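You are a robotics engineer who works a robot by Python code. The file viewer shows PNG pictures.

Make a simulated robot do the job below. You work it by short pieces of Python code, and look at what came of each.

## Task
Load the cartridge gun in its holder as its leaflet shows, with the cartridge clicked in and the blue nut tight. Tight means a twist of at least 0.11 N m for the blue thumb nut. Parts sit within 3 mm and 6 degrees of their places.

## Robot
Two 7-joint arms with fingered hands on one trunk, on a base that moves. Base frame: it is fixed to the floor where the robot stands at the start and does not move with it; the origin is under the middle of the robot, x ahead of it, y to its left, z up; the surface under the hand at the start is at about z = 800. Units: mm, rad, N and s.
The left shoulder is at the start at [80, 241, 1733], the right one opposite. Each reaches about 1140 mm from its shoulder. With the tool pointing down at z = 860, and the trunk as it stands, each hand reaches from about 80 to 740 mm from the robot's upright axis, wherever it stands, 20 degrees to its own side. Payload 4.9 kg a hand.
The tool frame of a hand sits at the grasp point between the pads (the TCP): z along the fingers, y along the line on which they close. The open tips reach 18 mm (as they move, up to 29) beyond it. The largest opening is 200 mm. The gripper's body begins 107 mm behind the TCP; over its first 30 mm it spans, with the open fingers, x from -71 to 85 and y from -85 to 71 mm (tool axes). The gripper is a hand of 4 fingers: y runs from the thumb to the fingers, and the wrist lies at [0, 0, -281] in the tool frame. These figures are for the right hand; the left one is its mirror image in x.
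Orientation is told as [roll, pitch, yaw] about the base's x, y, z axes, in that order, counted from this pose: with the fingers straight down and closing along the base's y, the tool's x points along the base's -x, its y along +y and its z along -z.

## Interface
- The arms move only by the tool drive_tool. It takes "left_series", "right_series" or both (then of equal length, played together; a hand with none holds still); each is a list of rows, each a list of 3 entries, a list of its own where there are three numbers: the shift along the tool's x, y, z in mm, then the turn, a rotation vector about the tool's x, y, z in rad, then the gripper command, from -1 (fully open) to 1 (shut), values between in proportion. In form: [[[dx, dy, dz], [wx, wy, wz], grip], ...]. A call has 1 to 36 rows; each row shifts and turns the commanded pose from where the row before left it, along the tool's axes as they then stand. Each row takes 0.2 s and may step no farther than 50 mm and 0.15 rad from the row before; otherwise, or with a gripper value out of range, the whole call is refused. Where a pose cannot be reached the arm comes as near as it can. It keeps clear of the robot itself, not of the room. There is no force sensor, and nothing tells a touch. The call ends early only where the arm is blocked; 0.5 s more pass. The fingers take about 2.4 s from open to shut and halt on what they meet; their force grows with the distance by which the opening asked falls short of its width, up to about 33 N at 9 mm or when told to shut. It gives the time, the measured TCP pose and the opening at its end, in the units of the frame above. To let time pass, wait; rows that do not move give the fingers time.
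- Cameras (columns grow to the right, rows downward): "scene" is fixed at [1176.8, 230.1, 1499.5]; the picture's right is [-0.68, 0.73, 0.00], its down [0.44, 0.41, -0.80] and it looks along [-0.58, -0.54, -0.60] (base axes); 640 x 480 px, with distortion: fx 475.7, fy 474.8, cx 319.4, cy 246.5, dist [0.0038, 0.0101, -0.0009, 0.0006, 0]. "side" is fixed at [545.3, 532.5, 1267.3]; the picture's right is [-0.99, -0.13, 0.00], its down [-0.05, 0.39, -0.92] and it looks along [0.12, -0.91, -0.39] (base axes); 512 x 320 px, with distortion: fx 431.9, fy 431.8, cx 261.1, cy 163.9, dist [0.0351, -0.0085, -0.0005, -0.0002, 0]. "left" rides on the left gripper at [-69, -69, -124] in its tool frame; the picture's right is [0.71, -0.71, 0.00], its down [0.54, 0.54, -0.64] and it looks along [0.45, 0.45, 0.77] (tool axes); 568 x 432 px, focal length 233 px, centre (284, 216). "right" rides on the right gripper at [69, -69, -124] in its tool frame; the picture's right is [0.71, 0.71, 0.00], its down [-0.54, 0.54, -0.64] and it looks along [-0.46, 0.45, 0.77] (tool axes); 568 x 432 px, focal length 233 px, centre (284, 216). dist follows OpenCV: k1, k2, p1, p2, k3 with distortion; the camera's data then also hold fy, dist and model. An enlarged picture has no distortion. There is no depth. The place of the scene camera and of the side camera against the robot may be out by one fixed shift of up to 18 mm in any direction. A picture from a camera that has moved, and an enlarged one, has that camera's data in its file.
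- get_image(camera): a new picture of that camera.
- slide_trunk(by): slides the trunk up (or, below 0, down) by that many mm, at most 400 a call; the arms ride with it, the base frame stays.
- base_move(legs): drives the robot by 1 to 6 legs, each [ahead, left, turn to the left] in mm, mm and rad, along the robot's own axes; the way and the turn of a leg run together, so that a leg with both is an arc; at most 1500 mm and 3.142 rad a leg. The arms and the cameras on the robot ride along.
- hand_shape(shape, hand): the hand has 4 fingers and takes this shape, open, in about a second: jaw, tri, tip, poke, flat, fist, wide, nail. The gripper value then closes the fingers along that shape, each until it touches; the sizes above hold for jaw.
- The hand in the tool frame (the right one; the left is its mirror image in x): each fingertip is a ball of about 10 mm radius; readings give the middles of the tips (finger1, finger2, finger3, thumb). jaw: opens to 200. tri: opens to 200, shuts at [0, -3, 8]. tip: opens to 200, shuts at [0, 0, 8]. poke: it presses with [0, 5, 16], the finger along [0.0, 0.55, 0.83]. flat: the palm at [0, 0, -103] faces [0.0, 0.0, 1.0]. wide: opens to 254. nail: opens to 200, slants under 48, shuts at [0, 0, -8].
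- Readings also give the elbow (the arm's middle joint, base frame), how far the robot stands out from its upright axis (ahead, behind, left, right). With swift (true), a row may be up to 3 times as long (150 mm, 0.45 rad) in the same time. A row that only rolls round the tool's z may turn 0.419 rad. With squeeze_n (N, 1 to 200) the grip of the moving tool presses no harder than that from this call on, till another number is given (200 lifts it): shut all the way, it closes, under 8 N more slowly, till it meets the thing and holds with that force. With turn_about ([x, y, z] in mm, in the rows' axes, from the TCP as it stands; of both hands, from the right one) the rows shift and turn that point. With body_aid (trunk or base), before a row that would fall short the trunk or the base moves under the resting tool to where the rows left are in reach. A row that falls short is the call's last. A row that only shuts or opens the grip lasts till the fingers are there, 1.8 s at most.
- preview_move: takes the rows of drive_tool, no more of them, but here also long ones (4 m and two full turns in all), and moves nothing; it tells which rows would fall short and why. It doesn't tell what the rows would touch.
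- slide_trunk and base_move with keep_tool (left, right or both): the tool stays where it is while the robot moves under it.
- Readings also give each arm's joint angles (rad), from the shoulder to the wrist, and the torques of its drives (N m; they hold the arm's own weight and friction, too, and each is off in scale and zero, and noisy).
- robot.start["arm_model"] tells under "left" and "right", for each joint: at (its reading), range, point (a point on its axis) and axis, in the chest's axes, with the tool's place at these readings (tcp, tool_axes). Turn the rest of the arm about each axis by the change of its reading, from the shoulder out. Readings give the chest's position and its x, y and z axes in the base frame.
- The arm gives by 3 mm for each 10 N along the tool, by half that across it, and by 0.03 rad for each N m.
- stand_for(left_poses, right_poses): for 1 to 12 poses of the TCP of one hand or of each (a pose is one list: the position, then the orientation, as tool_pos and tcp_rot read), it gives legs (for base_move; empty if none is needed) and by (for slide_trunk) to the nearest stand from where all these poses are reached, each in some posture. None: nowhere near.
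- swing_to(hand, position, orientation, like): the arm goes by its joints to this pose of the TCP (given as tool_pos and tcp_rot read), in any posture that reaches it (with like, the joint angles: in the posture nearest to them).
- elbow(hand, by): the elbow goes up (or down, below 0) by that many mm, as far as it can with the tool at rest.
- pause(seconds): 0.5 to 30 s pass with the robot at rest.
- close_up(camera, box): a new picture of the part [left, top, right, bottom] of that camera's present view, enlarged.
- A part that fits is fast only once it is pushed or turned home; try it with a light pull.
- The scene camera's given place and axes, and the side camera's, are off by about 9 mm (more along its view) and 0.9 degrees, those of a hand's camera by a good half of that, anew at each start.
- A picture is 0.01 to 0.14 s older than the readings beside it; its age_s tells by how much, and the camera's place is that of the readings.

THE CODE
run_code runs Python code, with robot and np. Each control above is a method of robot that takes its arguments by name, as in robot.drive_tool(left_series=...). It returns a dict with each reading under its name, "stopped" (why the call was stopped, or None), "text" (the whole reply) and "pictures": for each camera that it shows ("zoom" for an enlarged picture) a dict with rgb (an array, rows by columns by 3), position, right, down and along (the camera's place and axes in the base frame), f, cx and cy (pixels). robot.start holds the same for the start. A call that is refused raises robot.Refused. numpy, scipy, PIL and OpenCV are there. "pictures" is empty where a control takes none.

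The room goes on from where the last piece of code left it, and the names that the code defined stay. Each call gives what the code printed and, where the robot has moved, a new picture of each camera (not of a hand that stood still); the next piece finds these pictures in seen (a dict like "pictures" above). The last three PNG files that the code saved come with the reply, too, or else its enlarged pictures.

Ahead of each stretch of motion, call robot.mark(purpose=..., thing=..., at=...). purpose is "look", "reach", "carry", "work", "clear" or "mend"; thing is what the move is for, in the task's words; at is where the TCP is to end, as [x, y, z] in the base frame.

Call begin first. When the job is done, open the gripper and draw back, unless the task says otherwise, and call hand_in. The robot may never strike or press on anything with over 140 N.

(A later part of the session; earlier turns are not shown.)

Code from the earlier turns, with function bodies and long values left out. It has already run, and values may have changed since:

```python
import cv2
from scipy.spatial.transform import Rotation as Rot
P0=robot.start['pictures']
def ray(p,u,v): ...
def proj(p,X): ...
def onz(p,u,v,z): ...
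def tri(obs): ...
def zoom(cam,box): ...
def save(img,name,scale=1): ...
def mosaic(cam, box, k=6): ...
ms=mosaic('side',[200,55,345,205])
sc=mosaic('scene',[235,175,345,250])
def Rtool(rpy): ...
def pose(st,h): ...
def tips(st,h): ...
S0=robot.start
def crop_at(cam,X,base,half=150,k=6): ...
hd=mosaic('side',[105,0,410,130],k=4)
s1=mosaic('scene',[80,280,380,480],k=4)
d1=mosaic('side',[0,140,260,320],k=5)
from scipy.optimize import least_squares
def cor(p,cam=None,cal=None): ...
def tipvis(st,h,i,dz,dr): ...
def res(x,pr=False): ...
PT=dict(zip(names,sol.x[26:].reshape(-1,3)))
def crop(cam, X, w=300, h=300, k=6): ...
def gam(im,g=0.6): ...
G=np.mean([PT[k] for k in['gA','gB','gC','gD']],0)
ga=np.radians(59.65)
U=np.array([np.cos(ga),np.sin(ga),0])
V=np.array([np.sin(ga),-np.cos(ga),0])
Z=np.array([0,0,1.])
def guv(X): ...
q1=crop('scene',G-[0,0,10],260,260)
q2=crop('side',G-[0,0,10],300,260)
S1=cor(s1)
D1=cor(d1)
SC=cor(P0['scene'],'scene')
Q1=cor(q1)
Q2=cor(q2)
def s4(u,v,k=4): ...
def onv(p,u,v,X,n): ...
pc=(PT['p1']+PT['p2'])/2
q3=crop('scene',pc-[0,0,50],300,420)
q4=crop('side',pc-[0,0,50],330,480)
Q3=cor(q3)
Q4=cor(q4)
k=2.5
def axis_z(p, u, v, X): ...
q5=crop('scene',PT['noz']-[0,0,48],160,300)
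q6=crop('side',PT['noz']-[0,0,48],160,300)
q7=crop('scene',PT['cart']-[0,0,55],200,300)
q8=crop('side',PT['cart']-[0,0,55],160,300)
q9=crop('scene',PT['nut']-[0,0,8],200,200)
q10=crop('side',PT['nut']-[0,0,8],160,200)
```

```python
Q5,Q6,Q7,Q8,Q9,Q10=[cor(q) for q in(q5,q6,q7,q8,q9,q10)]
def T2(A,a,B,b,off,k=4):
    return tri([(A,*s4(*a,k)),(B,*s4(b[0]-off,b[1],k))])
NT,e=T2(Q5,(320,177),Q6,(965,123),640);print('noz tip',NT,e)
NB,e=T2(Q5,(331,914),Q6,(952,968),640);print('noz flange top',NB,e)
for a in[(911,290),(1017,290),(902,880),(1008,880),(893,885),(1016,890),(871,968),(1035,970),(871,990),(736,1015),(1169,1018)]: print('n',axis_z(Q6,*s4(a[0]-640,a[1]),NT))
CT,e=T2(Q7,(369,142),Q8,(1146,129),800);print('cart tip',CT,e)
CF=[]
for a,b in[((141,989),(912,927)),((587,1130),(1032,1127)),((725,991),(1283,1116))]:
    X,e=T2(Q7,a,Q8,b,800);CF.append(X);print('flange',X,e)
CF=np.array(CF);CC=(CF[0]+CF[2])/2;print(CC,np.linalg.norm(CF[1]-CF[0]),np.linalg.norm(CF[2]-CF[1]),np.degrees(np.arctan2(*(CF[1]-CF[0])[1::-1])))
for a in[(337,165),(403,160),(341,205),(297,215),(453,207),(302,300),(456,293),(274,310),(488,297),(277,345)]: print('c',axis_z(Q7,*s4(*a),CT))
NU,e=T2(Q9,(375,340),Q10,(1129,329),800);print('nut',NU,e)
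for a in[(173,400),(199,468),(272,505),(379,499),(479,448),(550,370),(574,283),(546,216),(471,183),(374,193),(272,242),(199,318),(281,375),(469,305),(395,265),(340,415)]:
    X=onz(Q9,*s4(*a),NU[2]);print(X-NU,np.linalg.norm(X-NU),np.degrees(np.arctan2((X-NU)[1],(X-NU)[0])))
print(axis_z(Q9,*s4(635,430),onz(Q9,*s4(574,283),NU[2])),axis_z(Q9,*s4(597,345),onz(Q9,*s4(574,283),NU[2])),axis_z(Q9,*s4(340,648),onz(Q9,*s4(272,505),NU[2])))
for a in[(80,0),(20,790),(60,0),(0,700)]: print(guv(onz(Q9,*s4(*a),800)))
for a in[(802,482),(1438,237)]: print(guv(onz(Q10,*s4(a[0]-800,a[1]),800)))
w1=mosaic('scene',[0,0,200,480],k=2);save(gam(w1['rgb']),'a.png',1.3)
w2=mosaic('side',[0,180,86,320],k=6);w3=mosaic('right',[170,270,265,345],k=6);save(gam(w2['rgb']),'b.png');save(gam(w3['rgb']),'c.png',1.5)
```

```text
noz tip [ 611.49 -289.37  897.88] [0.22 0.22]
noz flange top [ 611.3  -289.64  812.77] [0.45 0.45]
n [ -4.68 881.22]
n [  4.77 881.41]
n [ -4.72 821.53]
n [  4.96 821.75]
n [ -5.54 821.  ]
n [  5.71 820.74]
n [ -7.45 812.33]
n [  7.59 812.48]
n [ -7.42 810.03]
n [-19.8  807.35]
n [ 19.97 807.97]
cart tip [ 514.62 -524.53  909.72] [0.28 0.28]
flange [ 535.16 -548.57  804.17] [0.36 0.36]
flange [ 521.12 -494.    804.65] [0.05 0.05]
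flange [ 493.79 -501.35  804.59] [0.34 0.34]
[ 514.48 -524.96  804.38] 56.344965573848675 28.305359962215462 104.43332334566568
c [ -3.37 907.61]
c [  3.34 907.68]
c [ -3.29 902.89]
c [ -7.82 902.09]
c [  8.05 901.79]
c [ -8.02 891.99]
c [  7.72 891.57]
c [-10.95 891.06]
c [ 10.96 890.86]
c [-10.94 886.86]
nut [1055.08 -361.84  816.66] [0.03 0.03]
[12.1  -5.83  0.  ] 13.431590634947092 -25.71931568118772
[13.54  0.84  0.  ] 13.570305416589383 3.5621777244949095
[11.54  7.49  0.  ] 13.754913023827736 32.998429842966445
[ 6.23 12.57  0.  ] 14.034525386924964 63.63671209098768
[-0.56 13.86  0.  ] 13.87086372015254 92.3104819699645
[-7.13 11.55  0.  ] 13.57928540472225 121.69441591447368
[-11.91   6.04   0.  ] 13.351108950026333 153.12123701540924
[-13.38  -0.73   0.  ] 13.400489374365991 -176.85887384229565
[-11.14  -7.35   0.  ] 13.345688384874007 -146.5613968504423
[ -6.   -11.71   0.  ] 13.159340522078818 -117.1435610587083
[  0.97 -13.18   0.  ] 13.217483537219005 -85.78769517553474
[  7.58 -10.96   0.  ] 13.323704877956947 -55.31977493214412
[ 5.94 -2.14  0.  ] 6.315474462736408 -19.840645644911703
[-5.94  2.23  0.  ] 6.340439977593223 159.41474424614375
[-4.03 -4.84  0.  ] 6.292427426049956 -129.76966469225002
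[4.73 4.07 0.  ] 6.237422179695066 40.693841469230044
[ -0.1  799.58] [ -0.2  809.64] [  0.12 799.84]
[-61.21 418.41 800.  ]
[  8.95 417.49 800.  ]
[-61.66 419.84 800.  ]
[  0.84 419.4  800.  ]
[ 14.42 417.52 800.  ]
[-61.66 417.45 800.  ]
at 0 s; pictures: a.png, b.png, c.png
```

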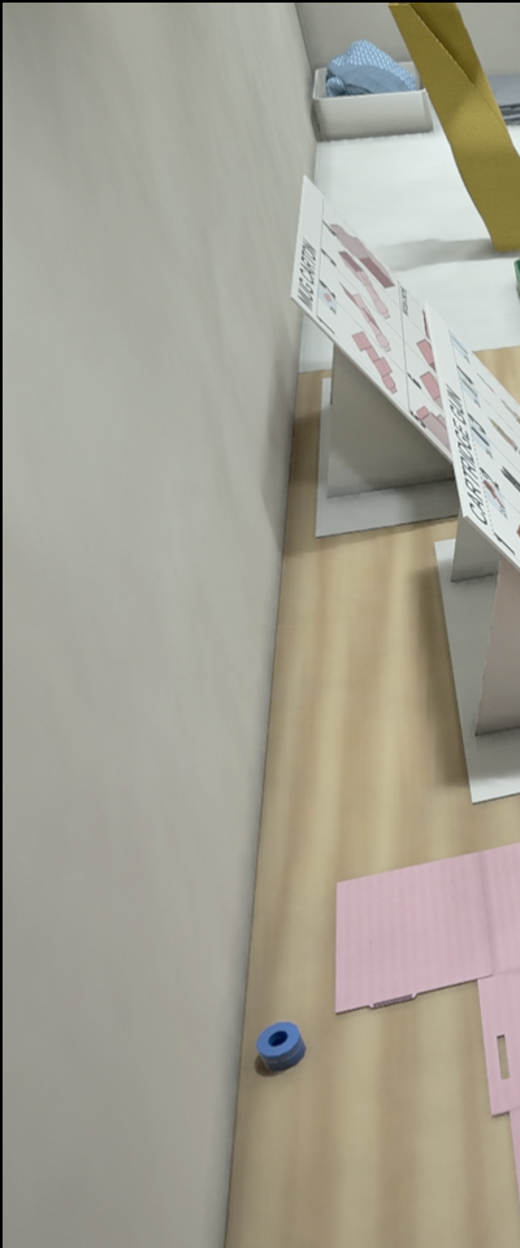

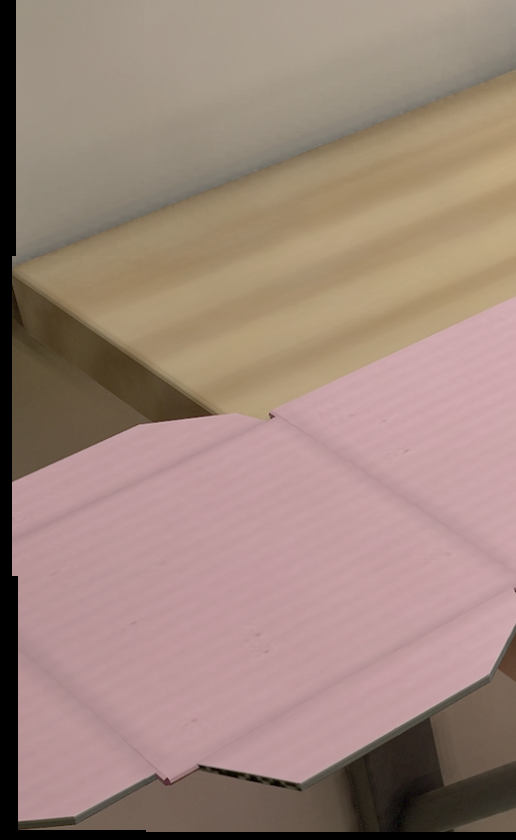

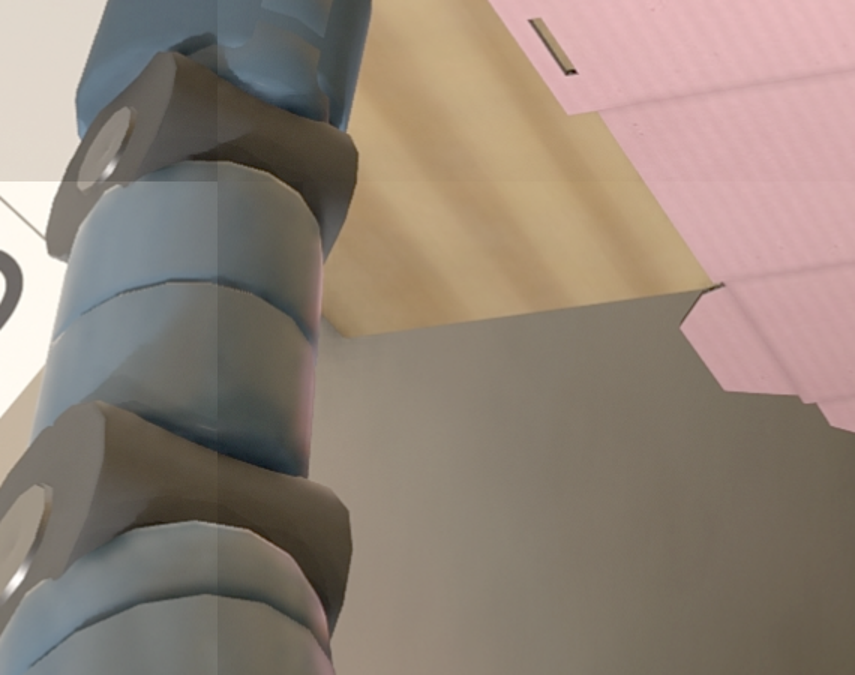

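```python
SCc=cor(sc);MS=cor(ms);HD=cor(hd);SD=cor(P0['side'],'side');RC=cor(P0['right'],'right')
X,e=tri([(SCc,751/1.5,139/1.5),(SD,373,152.5)]);print('mug rim',X,guv(X),e, axis_z(SCc,616/1.5,139/1.5,X));MUG=X
for nm,o in [('leaf BL',[(S1,758,35),(MS,331,852)]),('leaf BR',[(MS,816,552),(RC,224,52)]),('leaf TL',[(SC,463/2.6,515/2.6),(SD,209,79)]),('leaf TR',[(SC,428/2.6,302/2.6),(MS,593,20)])]:
    X,e=tri(o);print(nm,X,guv(X),e)
print(guv(onz(MS,816,552,803)),guv(onz(MS,331,852,803)))
AM=S0['arm_model']
def fk(h,q,full=False):
    m=AM[h];R=np.eye(3);t=np.zeros(3);pts=[];axs=[]
    for i in range(7):
        a=np.array(m['axis'][i]);p=np.array(m['point'][i])
        pts.append(R@p+t);axs.append(R@a)
        Ri=Rot.from_rotvec(a/np.linalg.norm(a)*(q[i]-m['at'][i])).as_matrix()
        t=R@(p-Ri@p)+t;R=R@Ri
    P=R@np.array(m['tcp'])+t;Rt=R@np.array(m['tool_axes']).T
    return (P,Rt,np.array(pts),np.array(axs)) if full else (P,Rt)
def ik(h,p,R,chest,q0,hd=0):
    Rc=Rot.from_euler('z',hd).as_matrix();pl=Rc.T@(np.array(p)-chest);Rl=Rc.T@R
    lo,hi=np.array(AM[h]['range']).T
    def f(q):
        P,Rt=fk(h,q);return np.r_[(P-pl),300*Rot.from_matrix(Rt@Rl.T).as_rotvec(),0.5*(q-q0)]
    s=least_squares(f,np.clip(q0,lo+.03,hi-.03),bounds=(lo+.02,hi-.02))
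    return s.x,np.linalg.norm(s.fun[:6])
def Ry(deg): return Rtool([0,0,np.radians(deg)])
ch=np.array(S0['chest position'])
for dz in(-120,-200):
    print('trunk',dz)
    q=np.array(AM['left']['at'])
    for p,y in[((698,1,898),15),((698,1,1020),15),((722,-157,1020),15),((722,-157,938),15)]:
        q,e=ik('left',p,Ry(y),ch+[0,0,dz],q);print(' L',p,q,round(e,1))
    q=np.array(AM['right']['at'])
    for p,y in[((514,-525,880),60),((514,-525,1010),60),((722,-157,1010),15),((722,-157,980),15),((611,-290,875),15),((722,-157,1090),15)]:
        q,e=ik('right',p,Ry(y),ch+[0,0,dz],q);print(' R',p,q,round(e,1))
```

```text
mug rim [ 386.61 -490.18  889.62] [-457.39 -121.35  889.62] [0.39 0.39] [-38.66 891.32]
leaf BL [ 667.49 -378.73  802.34] [-219.3    64.72  802.34] [0.24 0.24]
leaf BR [ 480.33 -611.97  856.93] [-515.13   21.06  856.93] [9. 9.]
leaf TL [ 792.51 -462.24 1062.43] [-228.19  214.8  1062.43] [4.74 4.74]
leaf TR [ 593.56 -817.51 1064.47] [-635.3   222.63 1064.47] [0.04 0.04]
[-644.43   77.82  803.  ] [-217.86   63.74  803.  ]
trunk -120
 L (698, 1, 898) [-0.53  0.51  0.28  1.01 -0.14 -1.51  2.12] 0.0
 L (698, 1, 1020) [-0.55  0.51  0.28  1.31 -0.14 -1.81  2.11] 0.0
 L (722, -157, 1020) [-0.66  0.78  0.24  0.85 -0.17 -1.62  2.31] 0.0
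 L (722, -157, 938) [-0.62  0.84  0.24  0.53 -0.18 -1.36  2.33] 0.0
 R (514, -525, 880) [ 1.48  0.26 -1.12  1.49  0.23 -1.61 -2.98] 0.0
 R (514, -525, 1010) [ 1.47  0.31 -1.09  1.76  0.29 -1.9  -2.92] 0.0
 R (722, -157, 1010) [ 0.39  0.57 -0.83  1.35  0.42 -1.75 -1.4 ] 0.0
 R (722, -157, 980) [ 0.38  0.56 -0.83  1.29  0.41 -1.69 -1.41] 0.0
 R (611, -290, 875) [ 0.73  0.23 -0.79  1.44  0.16 -1.6  -1.78] 0.0
 R (722, -157, 1090) [ 0.33  0.59 -0.69  1.48  0.39 -1.93 -1.42] 0.0
trunk -200
 L (698, 1, 898) [-0.55  0.5   0.28  1.22 -0.14 -1.71  2.11] 0.0
 L (698, 1, 1020) [-0.55  0.56  0.27  1.44 -0.15 -1.98  2.09] 0.0
 L (722, -157, 1020) [-0.68  0.79  0.24  1.03 -0.18 -1.8   2.3 ] 0.0
 L (722, -157, 938) [-0.66  0.78  0.25  0.85 -0.17 -1.61  2.31] 0.0
 R (514, -525, 880) [ 1.45  0.26 -1.05  1.67  0.23 -1.8  -2.98] 0.0
 R (514, -525, 1010) [ 1.56  0.54 -1.29  1.89  0.57 -1.99 -2.68] 0.0
 R (722, -157, 1010) [ 0.48  0.69 -0.97  1.48  0.59 -1.86 -1.28] 0.0
 R (722, -157, 980) [ 0.48  0.67 -0.99  1.44  0.56 -1.81 -1.3 ] 0.0
 R (611, -290, 875) [ 0.97  0.33 -1.12  1.62  0.3  -1.76 -1.65] 0.0
 R (722, -157, 1090) [ 0.48  0.78 -0.96  1.57  0.68 -1.99 -1.21] 0.0
at 0 s; pictures: none, as the robot has not moved
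```

```python
from scipy.interpolate import PchipInterpolator
ST=S0
CMD={h:[*pose(S0,h),-1.0] for h in('left','right')}
def g_of(gap): return float(np.clip(1-gap/100.,-1,1))
def plan(h,wps,v=40.,w=0.13,n=None,ease=True):
    # wps: list of (pos, R or None, grip or None); returns poses along a smooth path
    p0,Ra,g0=CMD[h];P=[p0];RV=[np.zeros(3)];Gs=[g0];Rl=Ra
    for p,R,g in wps:
        P.append(np.array(p,float) if p is not None else P[-1])
        if R is not None: Rl=R
        RV.append(Rot.from_matrix(Rl@Ra.T).as_rotvec());Gs.append(Gs[-1] if g is None else g)
    P,RV,Gs=np.array(P),np.array(RV),np.array(Gs)
    d=np.maximum.reduce([np.linalg.norm(np.diff(P,axis=0),axis=1)/v,np.linalg.norm(np.diff(RV,axis=0),axis=1)/w,np.abs(np.diff(Gs))/0.16,np.full(len(P)-1,1e-3)])
    s=np.r_[0,np.cumsum(d)];f=PchipInterpolator(s,np.c_[P,RV,Gs])
    N=n or max(1,int(np.ceil(s[-1]+(2 if ease and s[-1]>1.5 else 0))))
    while True:
        sp=np.ones(N)
        if ease and N>=5: sp[0]=.45;sp[1]=.85;sp[-1]=.3;sp[-2]=.6;sp[-3]=.9
        y=f(np.cumsum(sp)/sp.sum()*s[-1]);y0=np.vstack([f(0),y])
        if np.linalg.norm(np.diff(y0[:,:3],axis=0),axis=1).max()<49 and np.linalg.norm(np.diff(y0[:,3:6],axis=0),axis=1).max()<0.147: break
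        N+=1
    return [(r[:3],Rot.from_rotvec(r[3:6]).as_matrix()@Ra,float(np.clip(r[6],-1,1))) for r in y]
def rows(h,poses):
    p,R,g=CMD[h];out=[]
    for p2,R2,g2 in poses:
        out.append([[float(x) for x in R.T@(p2-p)],[float(x) for x in Rot.from_matrix(R.T@R2).as_rotvec()],float(g2)]);p,R=p2,R2
    return out
def show(h):
    p,R=pose(ST,h);c=CMD[h]
    print(h,'pos',p,'rpy deg',np.degrees(ST[h+'_tcp_rot']),'err',p-c[0],np.degrees(Rot.from_matrix(R@c[1].T).as_rotvec()),'gap',ST[h+'_finger_gap'])
    print('  tips',ST[h+'_fingertips'],'\n  q',ST[h+'_joint angles'],'tau',ST[h+'_joint torques'],'stopped',ST['stopped'],'t',ST['t'])
def drive(plans,quiet=False,**kw):
    global ST
    a={h+'_series':rows(h,ps) for h,ps in plans.items()}
    ST=robot.drive_tool(**a,**kw)
    for h,ps in plans.items():
        CMD[h]=list(ps[-1])
        if not quiet: show(h)
    if ST['stopped']: print(ST['text'])
    return ST
def go(h,wps,v=40.,w=0.13,n=None,ease=True,**kw): return drive({h:plan(h,wps,v,w,n,ease)},**kw)
def prev(plans):
    print(robot.preview_move(**{h+'_series':rows(h,ps) for h,ps in plans.items()})['text'][:600])
def sync():
    for h in CMD: CMD[h][0],CMD[h][1]=pose(ST,h)
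PL=np.array([698.5,1.0,900.9]);G=G+(-0.3*U+0.1*V)
robot.mark(purpose='reach',thing='plunger',at=[698.5,1.0,935])
ST=robot.slide_trunk(by=-150);print(ST['text']);sync()
pl=plan('left',[(PL+[-8,8,70],Ry(14.65),g_of(90)),(PL+[0,0,34],None,g_of(62))])
print(len(pl));prev({'left':pl})
drive({'left':pl});
```

```text
t: 2.4
left_tool_pos: [631.6, 67.1, 1033.7]
left_tcp_rot: [0.002, 0.0, 0.0]
left_finger_gap: 199.9
left_shape: jaw
left_fingertips: [[-109.5, -0.3, 8.3], [0.1, 110.3, 8.9], [109.8, -0.2, 7.5], [-0.2, -109.9, 7.6]]
left_joint angles: [-0.506, 0.339, 0.257, 1.684, -0.094, -2.011, 1.796]
left_joint torques: [2.69, 24.78, 1.13, 9.96, -0.3, 0.07, 0.03]
left_elbow: [249.0, 160.2, 1177.8]
right_tool_pos: [475.9, -511.1, 967.9]
right_tcp_rot: [0.003, 0.002, 0.002]
right_finger_gap: 199.8
right_shape: jaw
right_fingertips: [[109.0, 0.2, 8.4], [0.2, 109.1, 8.1], [-109.2, 0.2, 7.9], [0.5, -110.1, 8.2]]
right_joint angles: [0.517, 0.077, 0.091, 1.859, -0.007, -1.934, -2.18]
right_joint torques: [0.71, 24.2, -0.98, 10.01, 0.08, 0.17, 0.0]
right_elbow: [145.4, -282.3, 1141.0]
trunk travel left (down, up): [-601.0, 239.0]
robot x, y, heading: [1.4, -2.3, 0.001]
stands out: [753.0, 300.0, 345.0, 632.0]
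chest position: [4.6, -1.9, 1586.2]
chest axes: [[1.0, 0.0, -0.0032], [0.0, 1.0, 0.0013], [0.0032, -0.0013, 1.0]]
11
every row is in reach
left fingertips at the last pose, as now bent (base frame): [[804.0, 30.0, 926.0], [670.0, 109.0, 926.0], [591.0, -25.0, 926.0], [726.0, -104.0, 927.0]]
left pos [697.3   2.3 933.5] rpy deg [ 0.06  0.17 14.5 ] err [-1.2  1.3 -1.4] [ 0.01  0.18 -0.15] gap 61.4
  tips [[-41.1, -0.4, 7.9], [-0.2, 40.9, 7.7], [41.2, 0.0, 7.6], [0.6, -41.3, 7.9]] 
  q [-0.546, 0.492, 0.288, 1.213, -0.134, -1.684, 2.101] tau [2.18, 29.04, 1.42, 11.21, -0.12, 0.03, 0.05] stopped None t 5.6
at 6 s; pictures: scene, right, left, side
```

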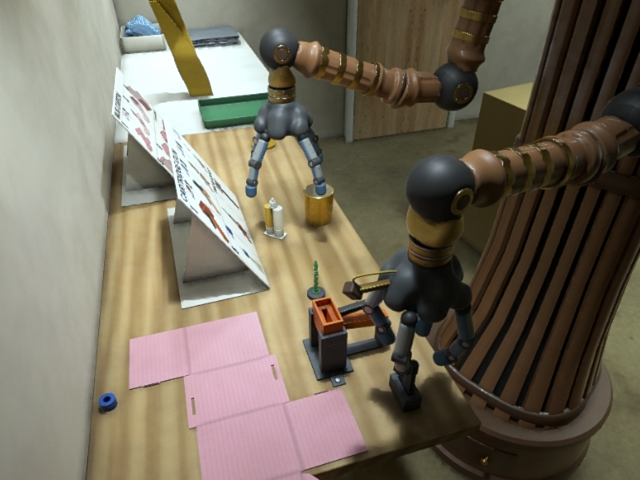

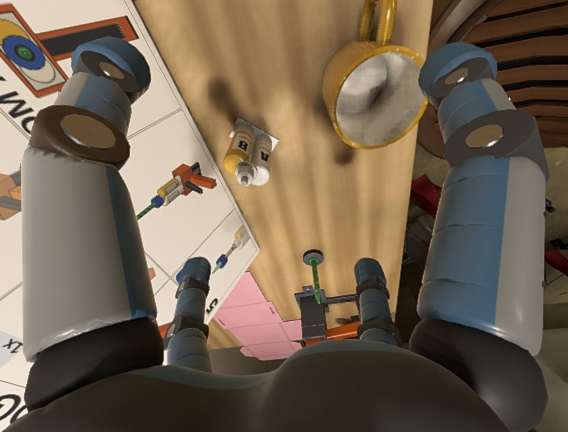

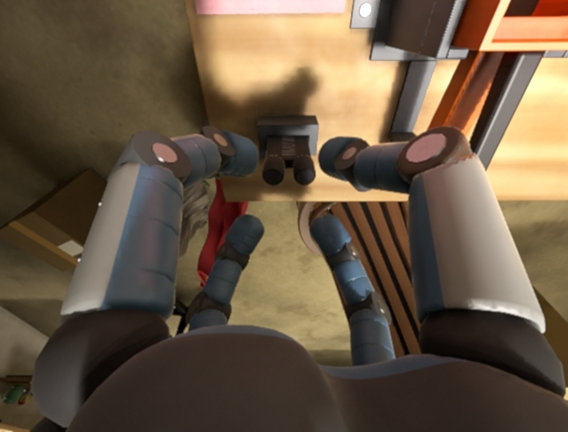

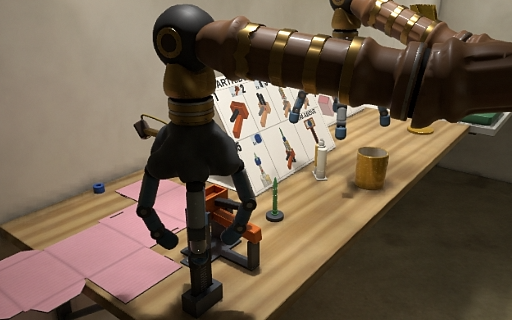

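```python
def circ(im,q,X,r,col=(255,0,0),k=1):
    c=(proj(q,X)[0]+.5)*k-.5;d=(np.array(X)-q['position'])@q['along']
    cv2.circle(im,(int(round(c[0]*16)),int(round(c[1]*16))),int(round(16*k*r*q['f']/d)),col,1,cv2.LINE_AA,4)
def poly(im,q,X,col=(255,0,0),k=1,closed=True):
    c=(proj(q,X)+.5)*k-.5
    cv2.polylines(im,[np.round(c*16).astype(np.int32)],closed,col,1,cv2.LINE_AA,4)
def ring(C,r,R=np.eye(3),n=36):
    t=np.linspace(0,2*np.pi,n,endpoint=False);return np.array(C)+np.c_[r*np.cos(t),r*np.sin(t),0*t]@R.T
def up(im,k,g=0.6): return cv2.resize(gam(im,g),None,fx=k,fy=k,interpolation=cv2.INTER_CUBIC)
ims=[];QQ={}
for cam in['scene','side']:
    q=cor(crop(cam,PL+[0,0,35],700,620));QQ[cam]=q;im=up(q['rgb'],1,.5)
    for X in tips(ST,'left'): circ(im,q,X,10)
    ims.append(im)
save(np.hstack(ims),'a.png')
q=cor(crop('left',PL+[0,0,0],900,760));QQ['left']=q;im=up(q['rgb'],1,.7)
for X in tips(ST,'left'): circ(im,q,X,10)
for s in(-1,1): poly(im,q,ring(PL+s*12.45*U,7))
save(im,'b.png')
```

```text
at 6 s; pictures: a.png, b.png
```

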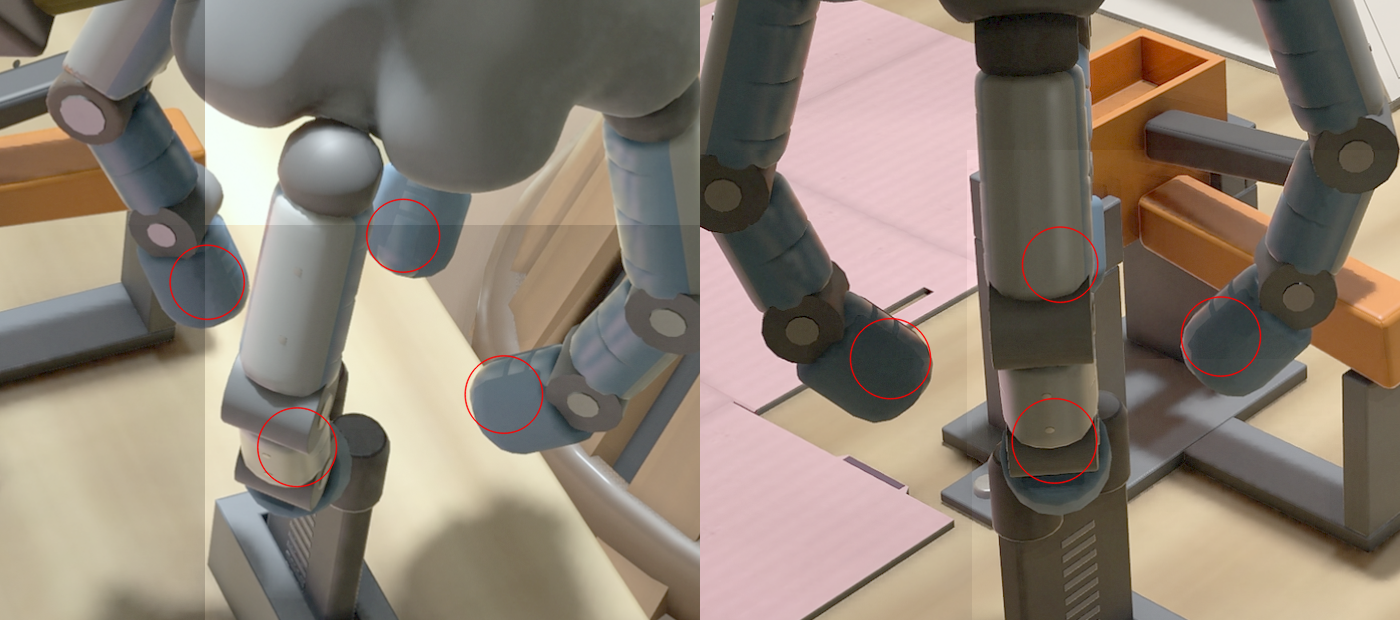

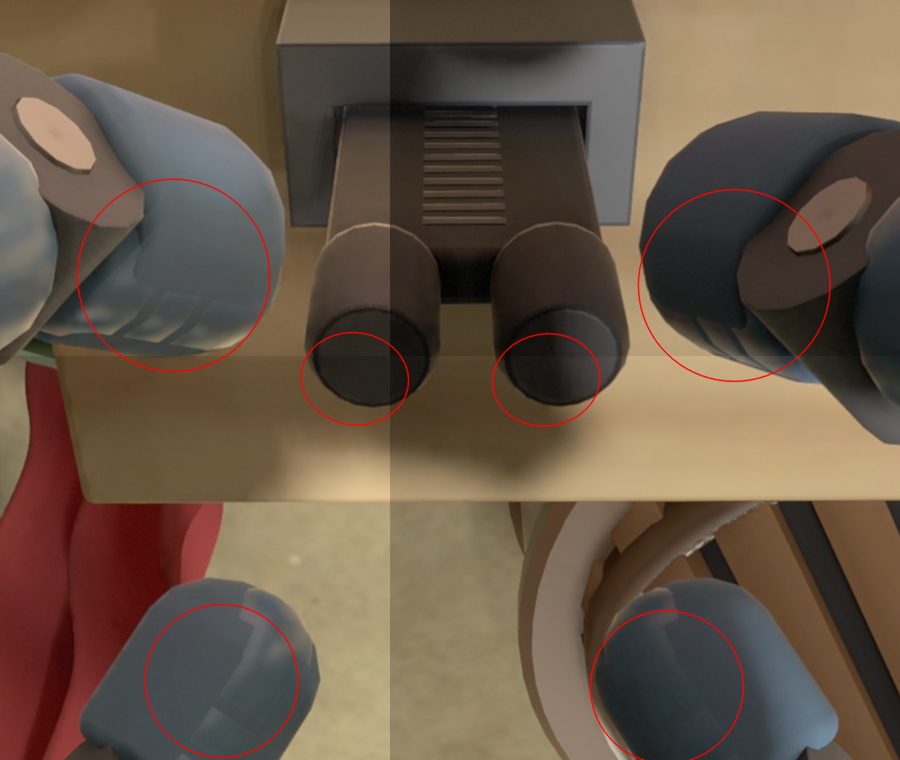

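```python
robot.mark(purpose='reach',thing='plunger',at=[698.3,0.6,900])
c=CMD['left'][0]
pl=plan('left',[([c[0]+0.6,c[1]-1.4,900.5],None,g_of(50))],n=4)
pl.append((pl[-1][0],pl[-1][1],1.0))
drive({'left':pl},squeeze_n=10)
ims=[]
for cam in['scene','side']:
    q=cor(crop(cam,PL+[0,0,-25],420,520));QQ[cam]=q;im=up(q['rgb'],1.5,.5)
    for s in(-1,1): poly(im,q,ring(PL+s*12.45*U,7),k=1.5)
    ims.append(im)
save(np.hstack(ims),'a.png')
q=cor(crop('left',PL+[0,0,-10],900,760));QQ['left']=q;im=up(q['rgb'],1,.7)
for X in tips(ST,'left'): circ(im,q,X,10)
for s in(-1,1): poly(im,q,ring(PL+s*12.45*U,7))
save(im,'b.png')
```

```text
left pos [698.7   0.5 899.6] rpy deg [ 0.06  0.17 14.5 ] err [-0.4  0.9 -0.9] [ 0.01  0.18 -0.15] gap 24.9
  tips [[-20.3, -1.1, 7.4], [0.5, 22.7, 8.7], [23.6, 0.6, 7.4], [-0.3, -19.9, 8.0]] 
  q [-0.541, 0.497, 0.288, 1.122, -0.136, -1.6, 2.108] tau [3.45, 28.23, 1.04, 11.25, -0.39, 0.05, 0.08] stopped None t 8.4
at 8 s; pictures: scene, left, side, a.png, b.png
```

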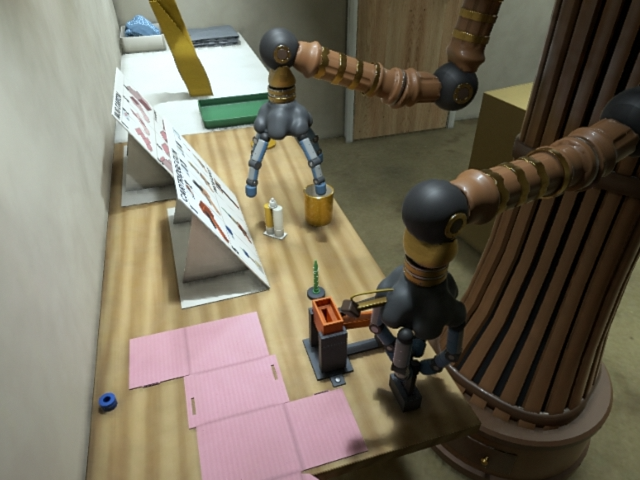

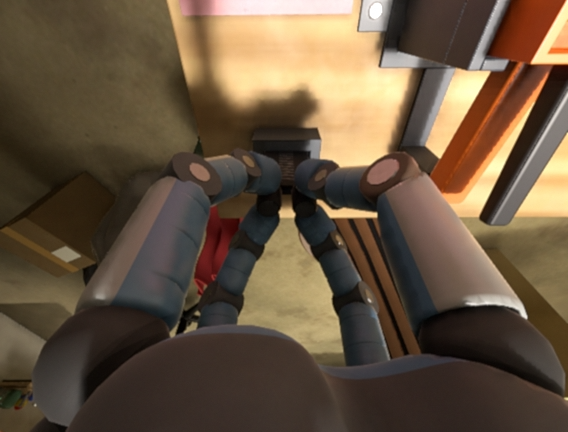

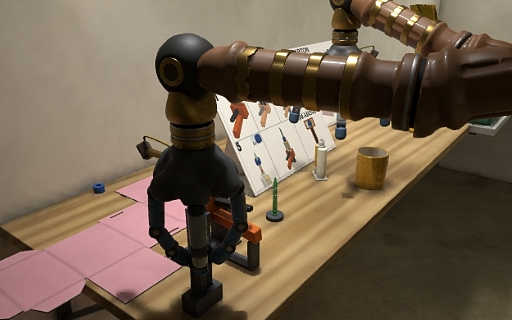

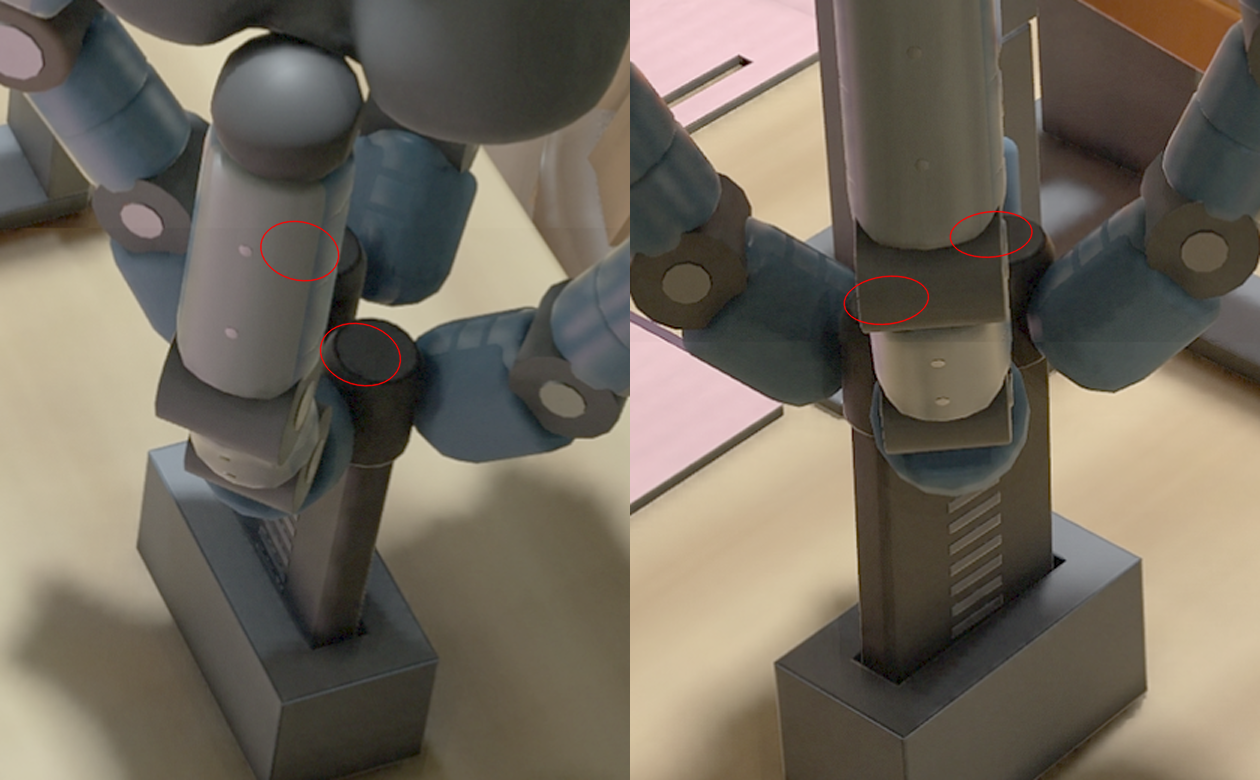

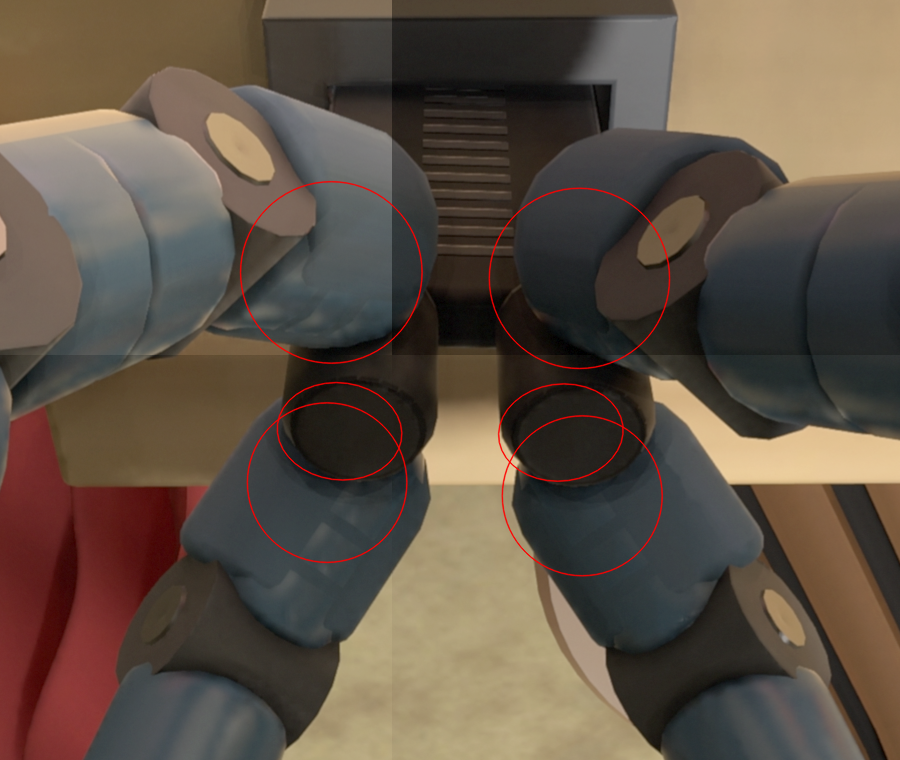

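```python
robot.mark(purpose='carry',thing='plunger',at=[722,-157,1029])
c=CMD['left'][0].copy()
off=np.array([c[0],c[1],0])-np.array([PL[0],PL[1],0])+2.2*V   # command minus plunger centre
tgt=np.array([G[0],G[1],1030.])+off
pl=plan('left',[(c+[0,0,32],None,None)],n=3,ease=False)
CMDsave=list(CMD['left']);CMD['left']=list(pl[-1])
pl2=plan('left',[(c+[0,0,70],None,None),(c+(tgt-c)*[.3,.3,0]+[0,0,130],None,None),(tgt+[-3,20,6],None,None),(tgt,None,None)],v=34)
CMD['left']=CMDsave
pl=[(c+[0,0,dz],CMD['left'][1],1.0) for dz in(5,16,32)]+pl2
print(np.array([p[0] for p in pl]))
prev({'left':pl});drive({'left':pl},squeeze_n=12)
ims=[]
for cam in['scene','side']:
    q=cor(crop(cam,G+[0,0,45],360,640));QQ[cam]=q;im=up(q['rgb'],1.8,.55)
    ims.append(im)
save(np.hstack(ims),'a.png')
q=cor(crop('left',G+[0,0,50],700,760));QQ['left']=q;im=up(q['rgb'],1.3,.7)
save(im,'b.png')
```

```text
[[ 699.1    -0.4   905.5 ]
 [ 699.1    -0.4   916.5 ]
 [ 699.1    -0.4   932.5 ]
 [ 699.1    -0.4   947.8 ]
 [ 699.13   -0.62  974.08]
 [ 701.5   -15.29 1005.78]
 [ 705.73  -41.35 1028.4 ]
 [ 710.21  -68.52 1032.87]
 [ 715.71 -101.47 1035.08]
 [ 720.65 -131.8  1035.96]
 [ 723.53 -150.49 1033.62]
 [ 724.88 -159.61 1030.  ]]
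every row is in reach
left fingertips at the last pose, as now bent (base frame): [[745.0, -154.0, 1023.0], [719.0, -136.0, 1022.0], [702.0, -163.0, 1022.0], [730.0, -177.0, 1022.0]]
left pos [ 724.7 -157.5 1030. ] rpy deg [ 0.34  0.11 14.55] err [-0.18  2.11  0.  ] [ 0.3  0.2 -0.1] gap 24.1
  tips [[-20.3, -1.1, 7.4], [1.9, 22.6, 7.7], [23.6, 0.6, 7.4], [0.0, -20.8, 7.7]] 
  q [-0.672, 0.775, 0.248, 0.963, -0.176, -1.717, 2.292] tau [2.52, 35.73, 0.78, 11.99, -0.19, 0.0, 0.03] stopped None t 11.3
at 11 s; pictures: scene, left, side, a.png, b.png
```

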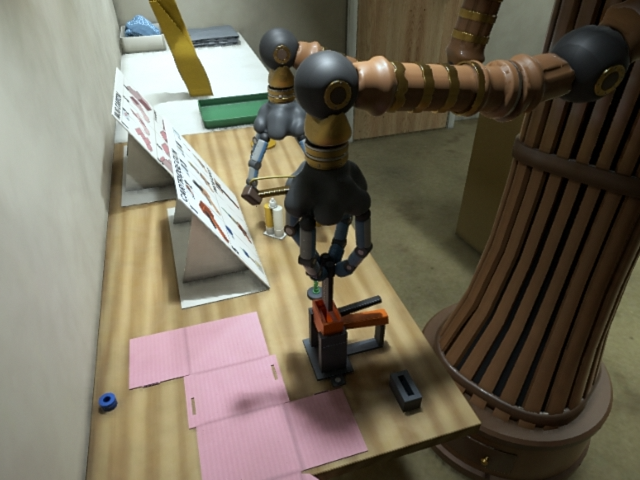

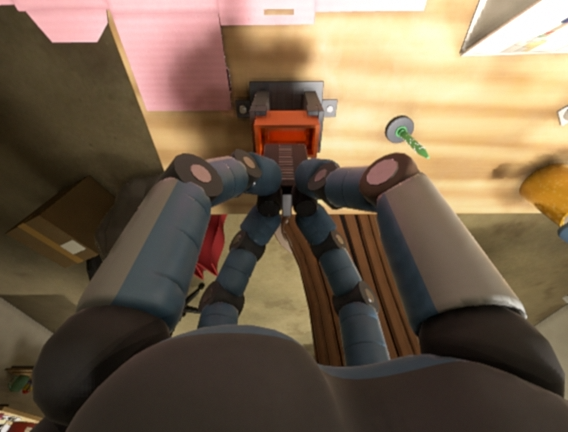

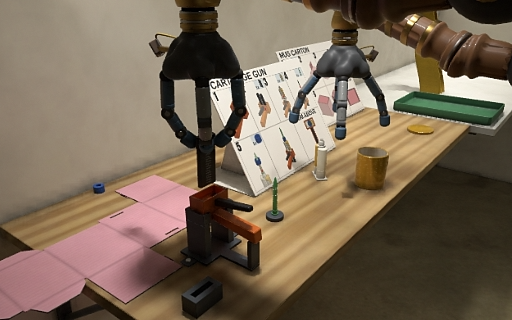

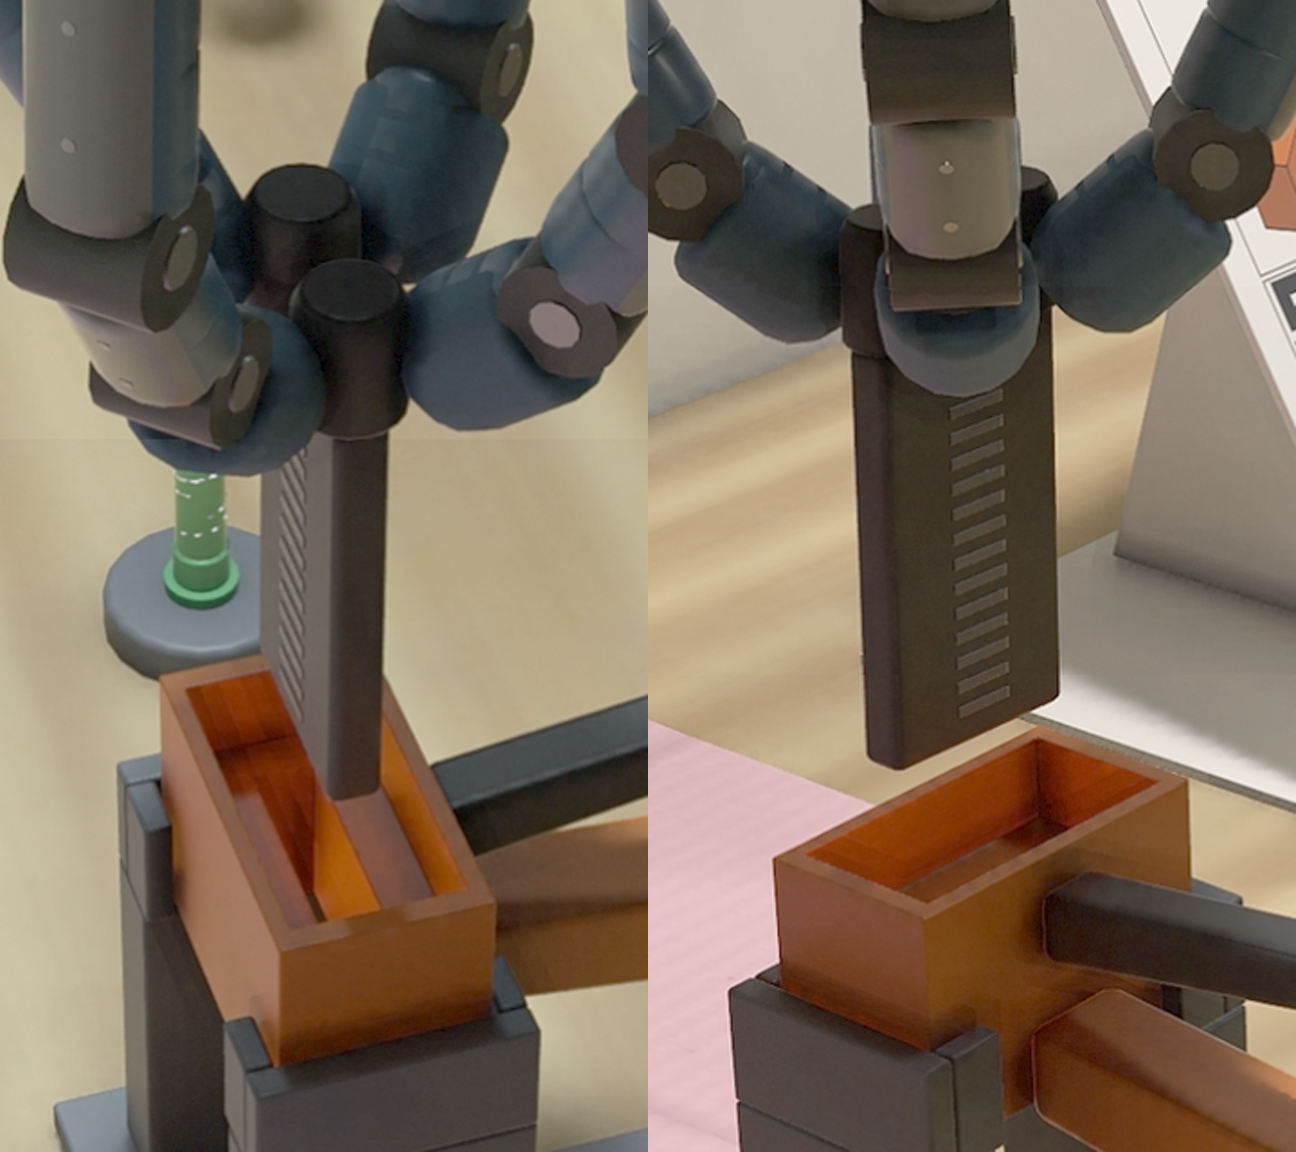

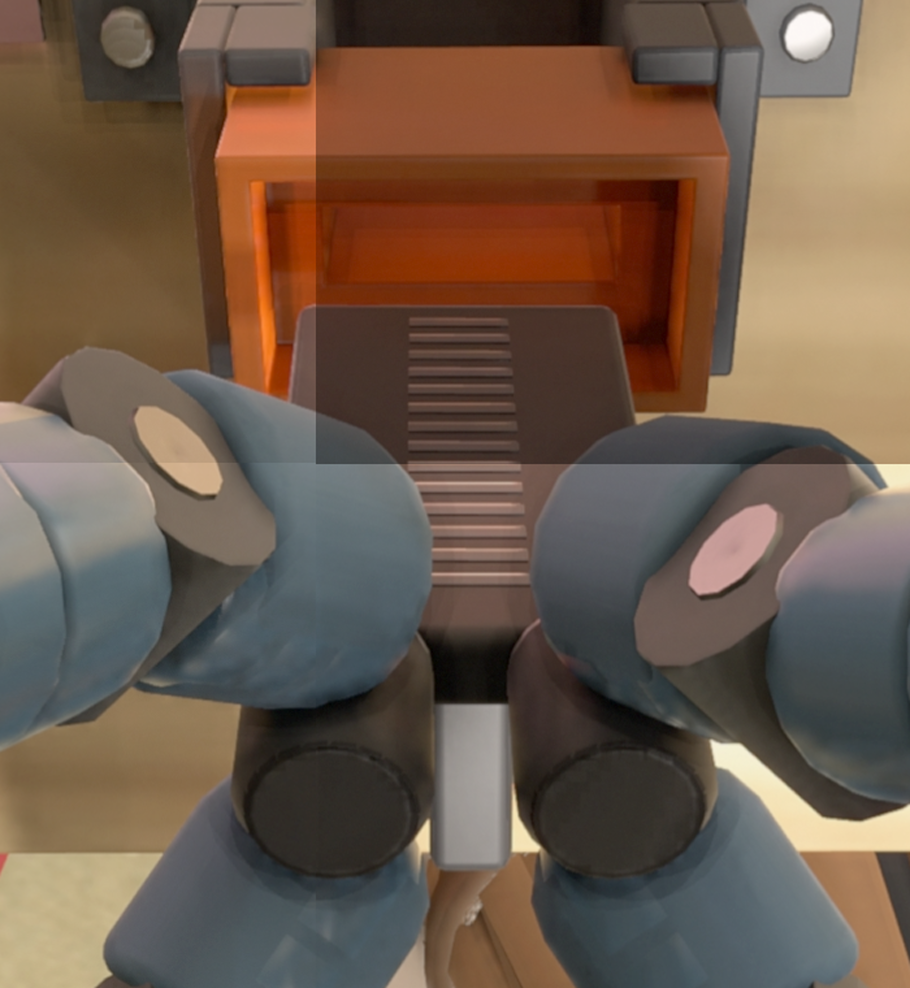

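```python
from scipy.ndimage import map_coordinates,gaussian_filter
def edge(q,a,b,k=1,off=0,n=10,w=3.0,g=0.55):
    a=np.array(s4(a[0]-off,a[1],k));b=np.array(s4(b[0]-off,b[1],k))
    im=gaussian_filter((q['rgb']/255.)**g,(0.7,0.7,0));t=(b-a)/np.linalg.norm(b-a);nn=np.array([-t[1],t[0]]);out=[]
    ss=np.arange(-w-1,w+1.01,0.1)
    for f in np.linspace(0,1,n):
        c=a+f*(b-a);pr=0
        for dt in(-1.5,0,1.5):
            P=c+dt*t+ss[:,None]*nn
            pr=pr+np.stack([map_coordinates(im[:,:,j],[P[:,1],P[:,0]],order=1) for j in range(3)],1)
        gr=np.linalg.norm(pr[20:]-pr[:-20],axis=1);i=gr.argmax()
        out.append((q,*(c+ss[10+i]*nn)))
    return out
def minsdf(sdf,O,D,t0):
    lo=t0-90;hi=t0+90
    for _ in range(36):
        m1=lo+(hi-lo)*.382;m2=hi-(hi-lo)*.382
        f1=sdf(O+D*m1[:,None]);f2=sdf(O+D*m2[:,None]);m=f1<f2
        hi=np.where(m,m2,hi);lo=np.where(m,lo,m1)
    return sdf(O+D*((lo+hi)/2)[:,None])
def rays(E):
    r=[ray(q,u,v) for q,u,v in E];return np.array([a for a,b in r]),np.array([b for a,b in r])
def sdbox(P,h,r):
    d=np.abs(P)-(np.array(h)-r);return np.linalg.norm(np.maximum(d,0),axis=1)+np.minimum(d.max(1),0)-r
def sdcyl(P,rad,z0,z1,r=0.3):
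    d=np.c_[np.hypot(P[:,0],P[:,1])-(rad-r),np.abs(P[:,2]-(z0+z1)/2)-((z1-z0)/2-r)]
    return np.linalg.norm(np.maximum(d,0),axis=1)+np.minimum(d.max(1),0)-r
RG=np.array([U,-V,Z]).T   # gun axes: x along U, y toward the handle
def fit(groups,x0,sig,pr=True):
    # x[:3] offset in gun axes (z absolute), x[3:6] turn in degrees, the rest sizes
    gs=[(f,*rays(E)) for f,E in groups];x0=np.array(x0,float);sig=np.array(sig,float)
    def res(x):
        C=np.array([G[0],G[1],0])+RG@x[:3];R=RG@Rot.from_rotvec(np.radians(x[3:6])).as_matrix();r=[]
        for f,O,D in gs:
            Ol=(O-C)@R;Dl=D@R
            r.append(minsdf(lambda P:f(P,x),Ol,Dl,-(Ol*Dl).sum(1)-20*Dl[:,2]*-1)/0.15)
        return np.concatenate(r+[(x-x0)/sig])
    s=least_squares(res,x0,loss='soft_l1',diff_step=None,x_scale=1.0,jac='3-point')
    if pr: print('fit',s.x,'rms mm',0.15*np.sqrt(np.mean(s.fun[:-len(x0)]**2)).round(2),'sd',np.sqrt(np.diag(np.linalg.inv(s.jac.T@s.jac))))
    return s.x
A,B=QQ['scene'],QQ['side']
E=edge(A,(261,490),(262,650),1.8)+edge(A,(388,445),(380,780),1.8)+edge(A,(270,678),(325,788),1.8)+edge(A,(340,800),(368,797),1.8,n=4)
E+=edge(B,(852,370),(866,745),1.8,648)+edge(B,(1053,340),(1059,685),1.8,648)+edge(B,(910,765),(1045,704),1.8,648)+edge(B,(873,761),(892,768),1.8,648,n=3)
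blade=lambda P,x: sdbox(P-[0,0,38],[x[6]/2,x[7]/2,38],x[8])
xb=fit([(blade,E)],[0,0,935,0,0,0,40,9,1.2],[9,9,9,5,5,5,3,2,0.5])
for nm,a,b in[('h1',(303,192),None),('h2',(349,287),None)]:
    print(nm,guv(onz(A,*s4(*a,1.8),1031.3)))
# the gun's rim
E2=edge(A,(172,674),(250,657),1.8)+edge(A,(400,712),(430,768),1.8,n=5)+edge(A,(160,690),(161,750),1.8,n=5)+edge(A,(494,912),(494,950),1.8,n=5)
E2+=edge(B,(785,854),(1025,730),1.8,648)+edge(B,(1045,728),(1180,775),1.8,648)+edge(B,(774,868),(778,960),1.8,648,n=5)+edge(B,(1189,785),(1192,875),1.8,648,n=5)
gun=lambda P,x: sdbox(P+[0,0,22],[x[6]/2,x[7]/2,22],0.2)
xg=fit([(gun,E2)],[0,0,920.4,0,0,0,65.3,35.6],[9,9,9,.1,.1,5,1,1])
for nm,a,b in [('C',(496,902),(925,918)),('D',(281,951),(773,859)),('A',(160,676),(1035,724))]:
    X,e=T2(A,a,B,b,648,1.8);print(nm,guv(X),e)
```

```text
fit [  2.15  -1.68 937.4   -0.83  -0.69  -0.72  38.87   8.92   1.42] rms mm 0.081 sd [0.09 0.05 0.16 0.09 0.14 0.15 0.37 0.25 0.52]
h1 [ -13.53   -0.79 1031.3 ]
h2 [  10.43   -0.33 1031.3 ]
fit [  0.04  -0.08 920.48  -0.04  -0.01   0.67  66.17  35.5 ] rms mm 0.1215 sd [0.07 0.04 0.07 0.11 0.09 0.12 0.15 0.12]
C [ 32.62 -18.07 920.17] [0.01 0.01]
D [ 32.85  17.46 920.12] [0.17 0.17]
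A [-31.92  18.27 921.  ] [0.27 0.27]
at 11 s; pictures: none, as the robot has not moved
```

```python
def W(x): return np.array([G[0],G[1],0])+RG@np.array(x[:3])
def corr(h,x,tgt,rot_t=(0,0,0)):
    # new command that takes the part from the measured pose x to tgt (gun axes)
    p,R,g=CMD[h]
    dR=RG@Rot.from_rotvec(np.radians(np.array(rot_t)-x[3:6])).as_matrix()@RG.T
    return W(tgt)+dR@(p-W(x)),dR@R
p,R=corr('left',xb,[0,0,923],(0,0,0.45))
go('left',[(p,R,None)],n=3)
ims=[]
for cam in['scene','side']:
    q=cor(crop(cam,G+[0,0,35],360,560));QQ[cam]=q;im=up(q['rgb'],1.8,.55)
    ims.append(im)
save(np.hstack(ims),'a.png')
```

```text
left pos [ 723.5 -159.3 1016.1] rpy deg [ 0.    0.97 15.99] err [-0.64  1.02  0.5 ] [-0.08 -0.13  0.17] gap 24.7
  tips [[-21.3, 0.6, 7.0], [1.9, 22.6, 7.7], [22.5, 0.3, 7.9], [0.2, -20.3, 7.6]] 
  q [-0.668, 0.78, 0.258, 0.915, -0.171, -1.684, 2.311] tau [2.32, 36.35, -0.03, 10.92, -0.24, 0.16, 0.13] stopped None t 12.4
at 12 s; pictures: scene, left, side, a.png
```

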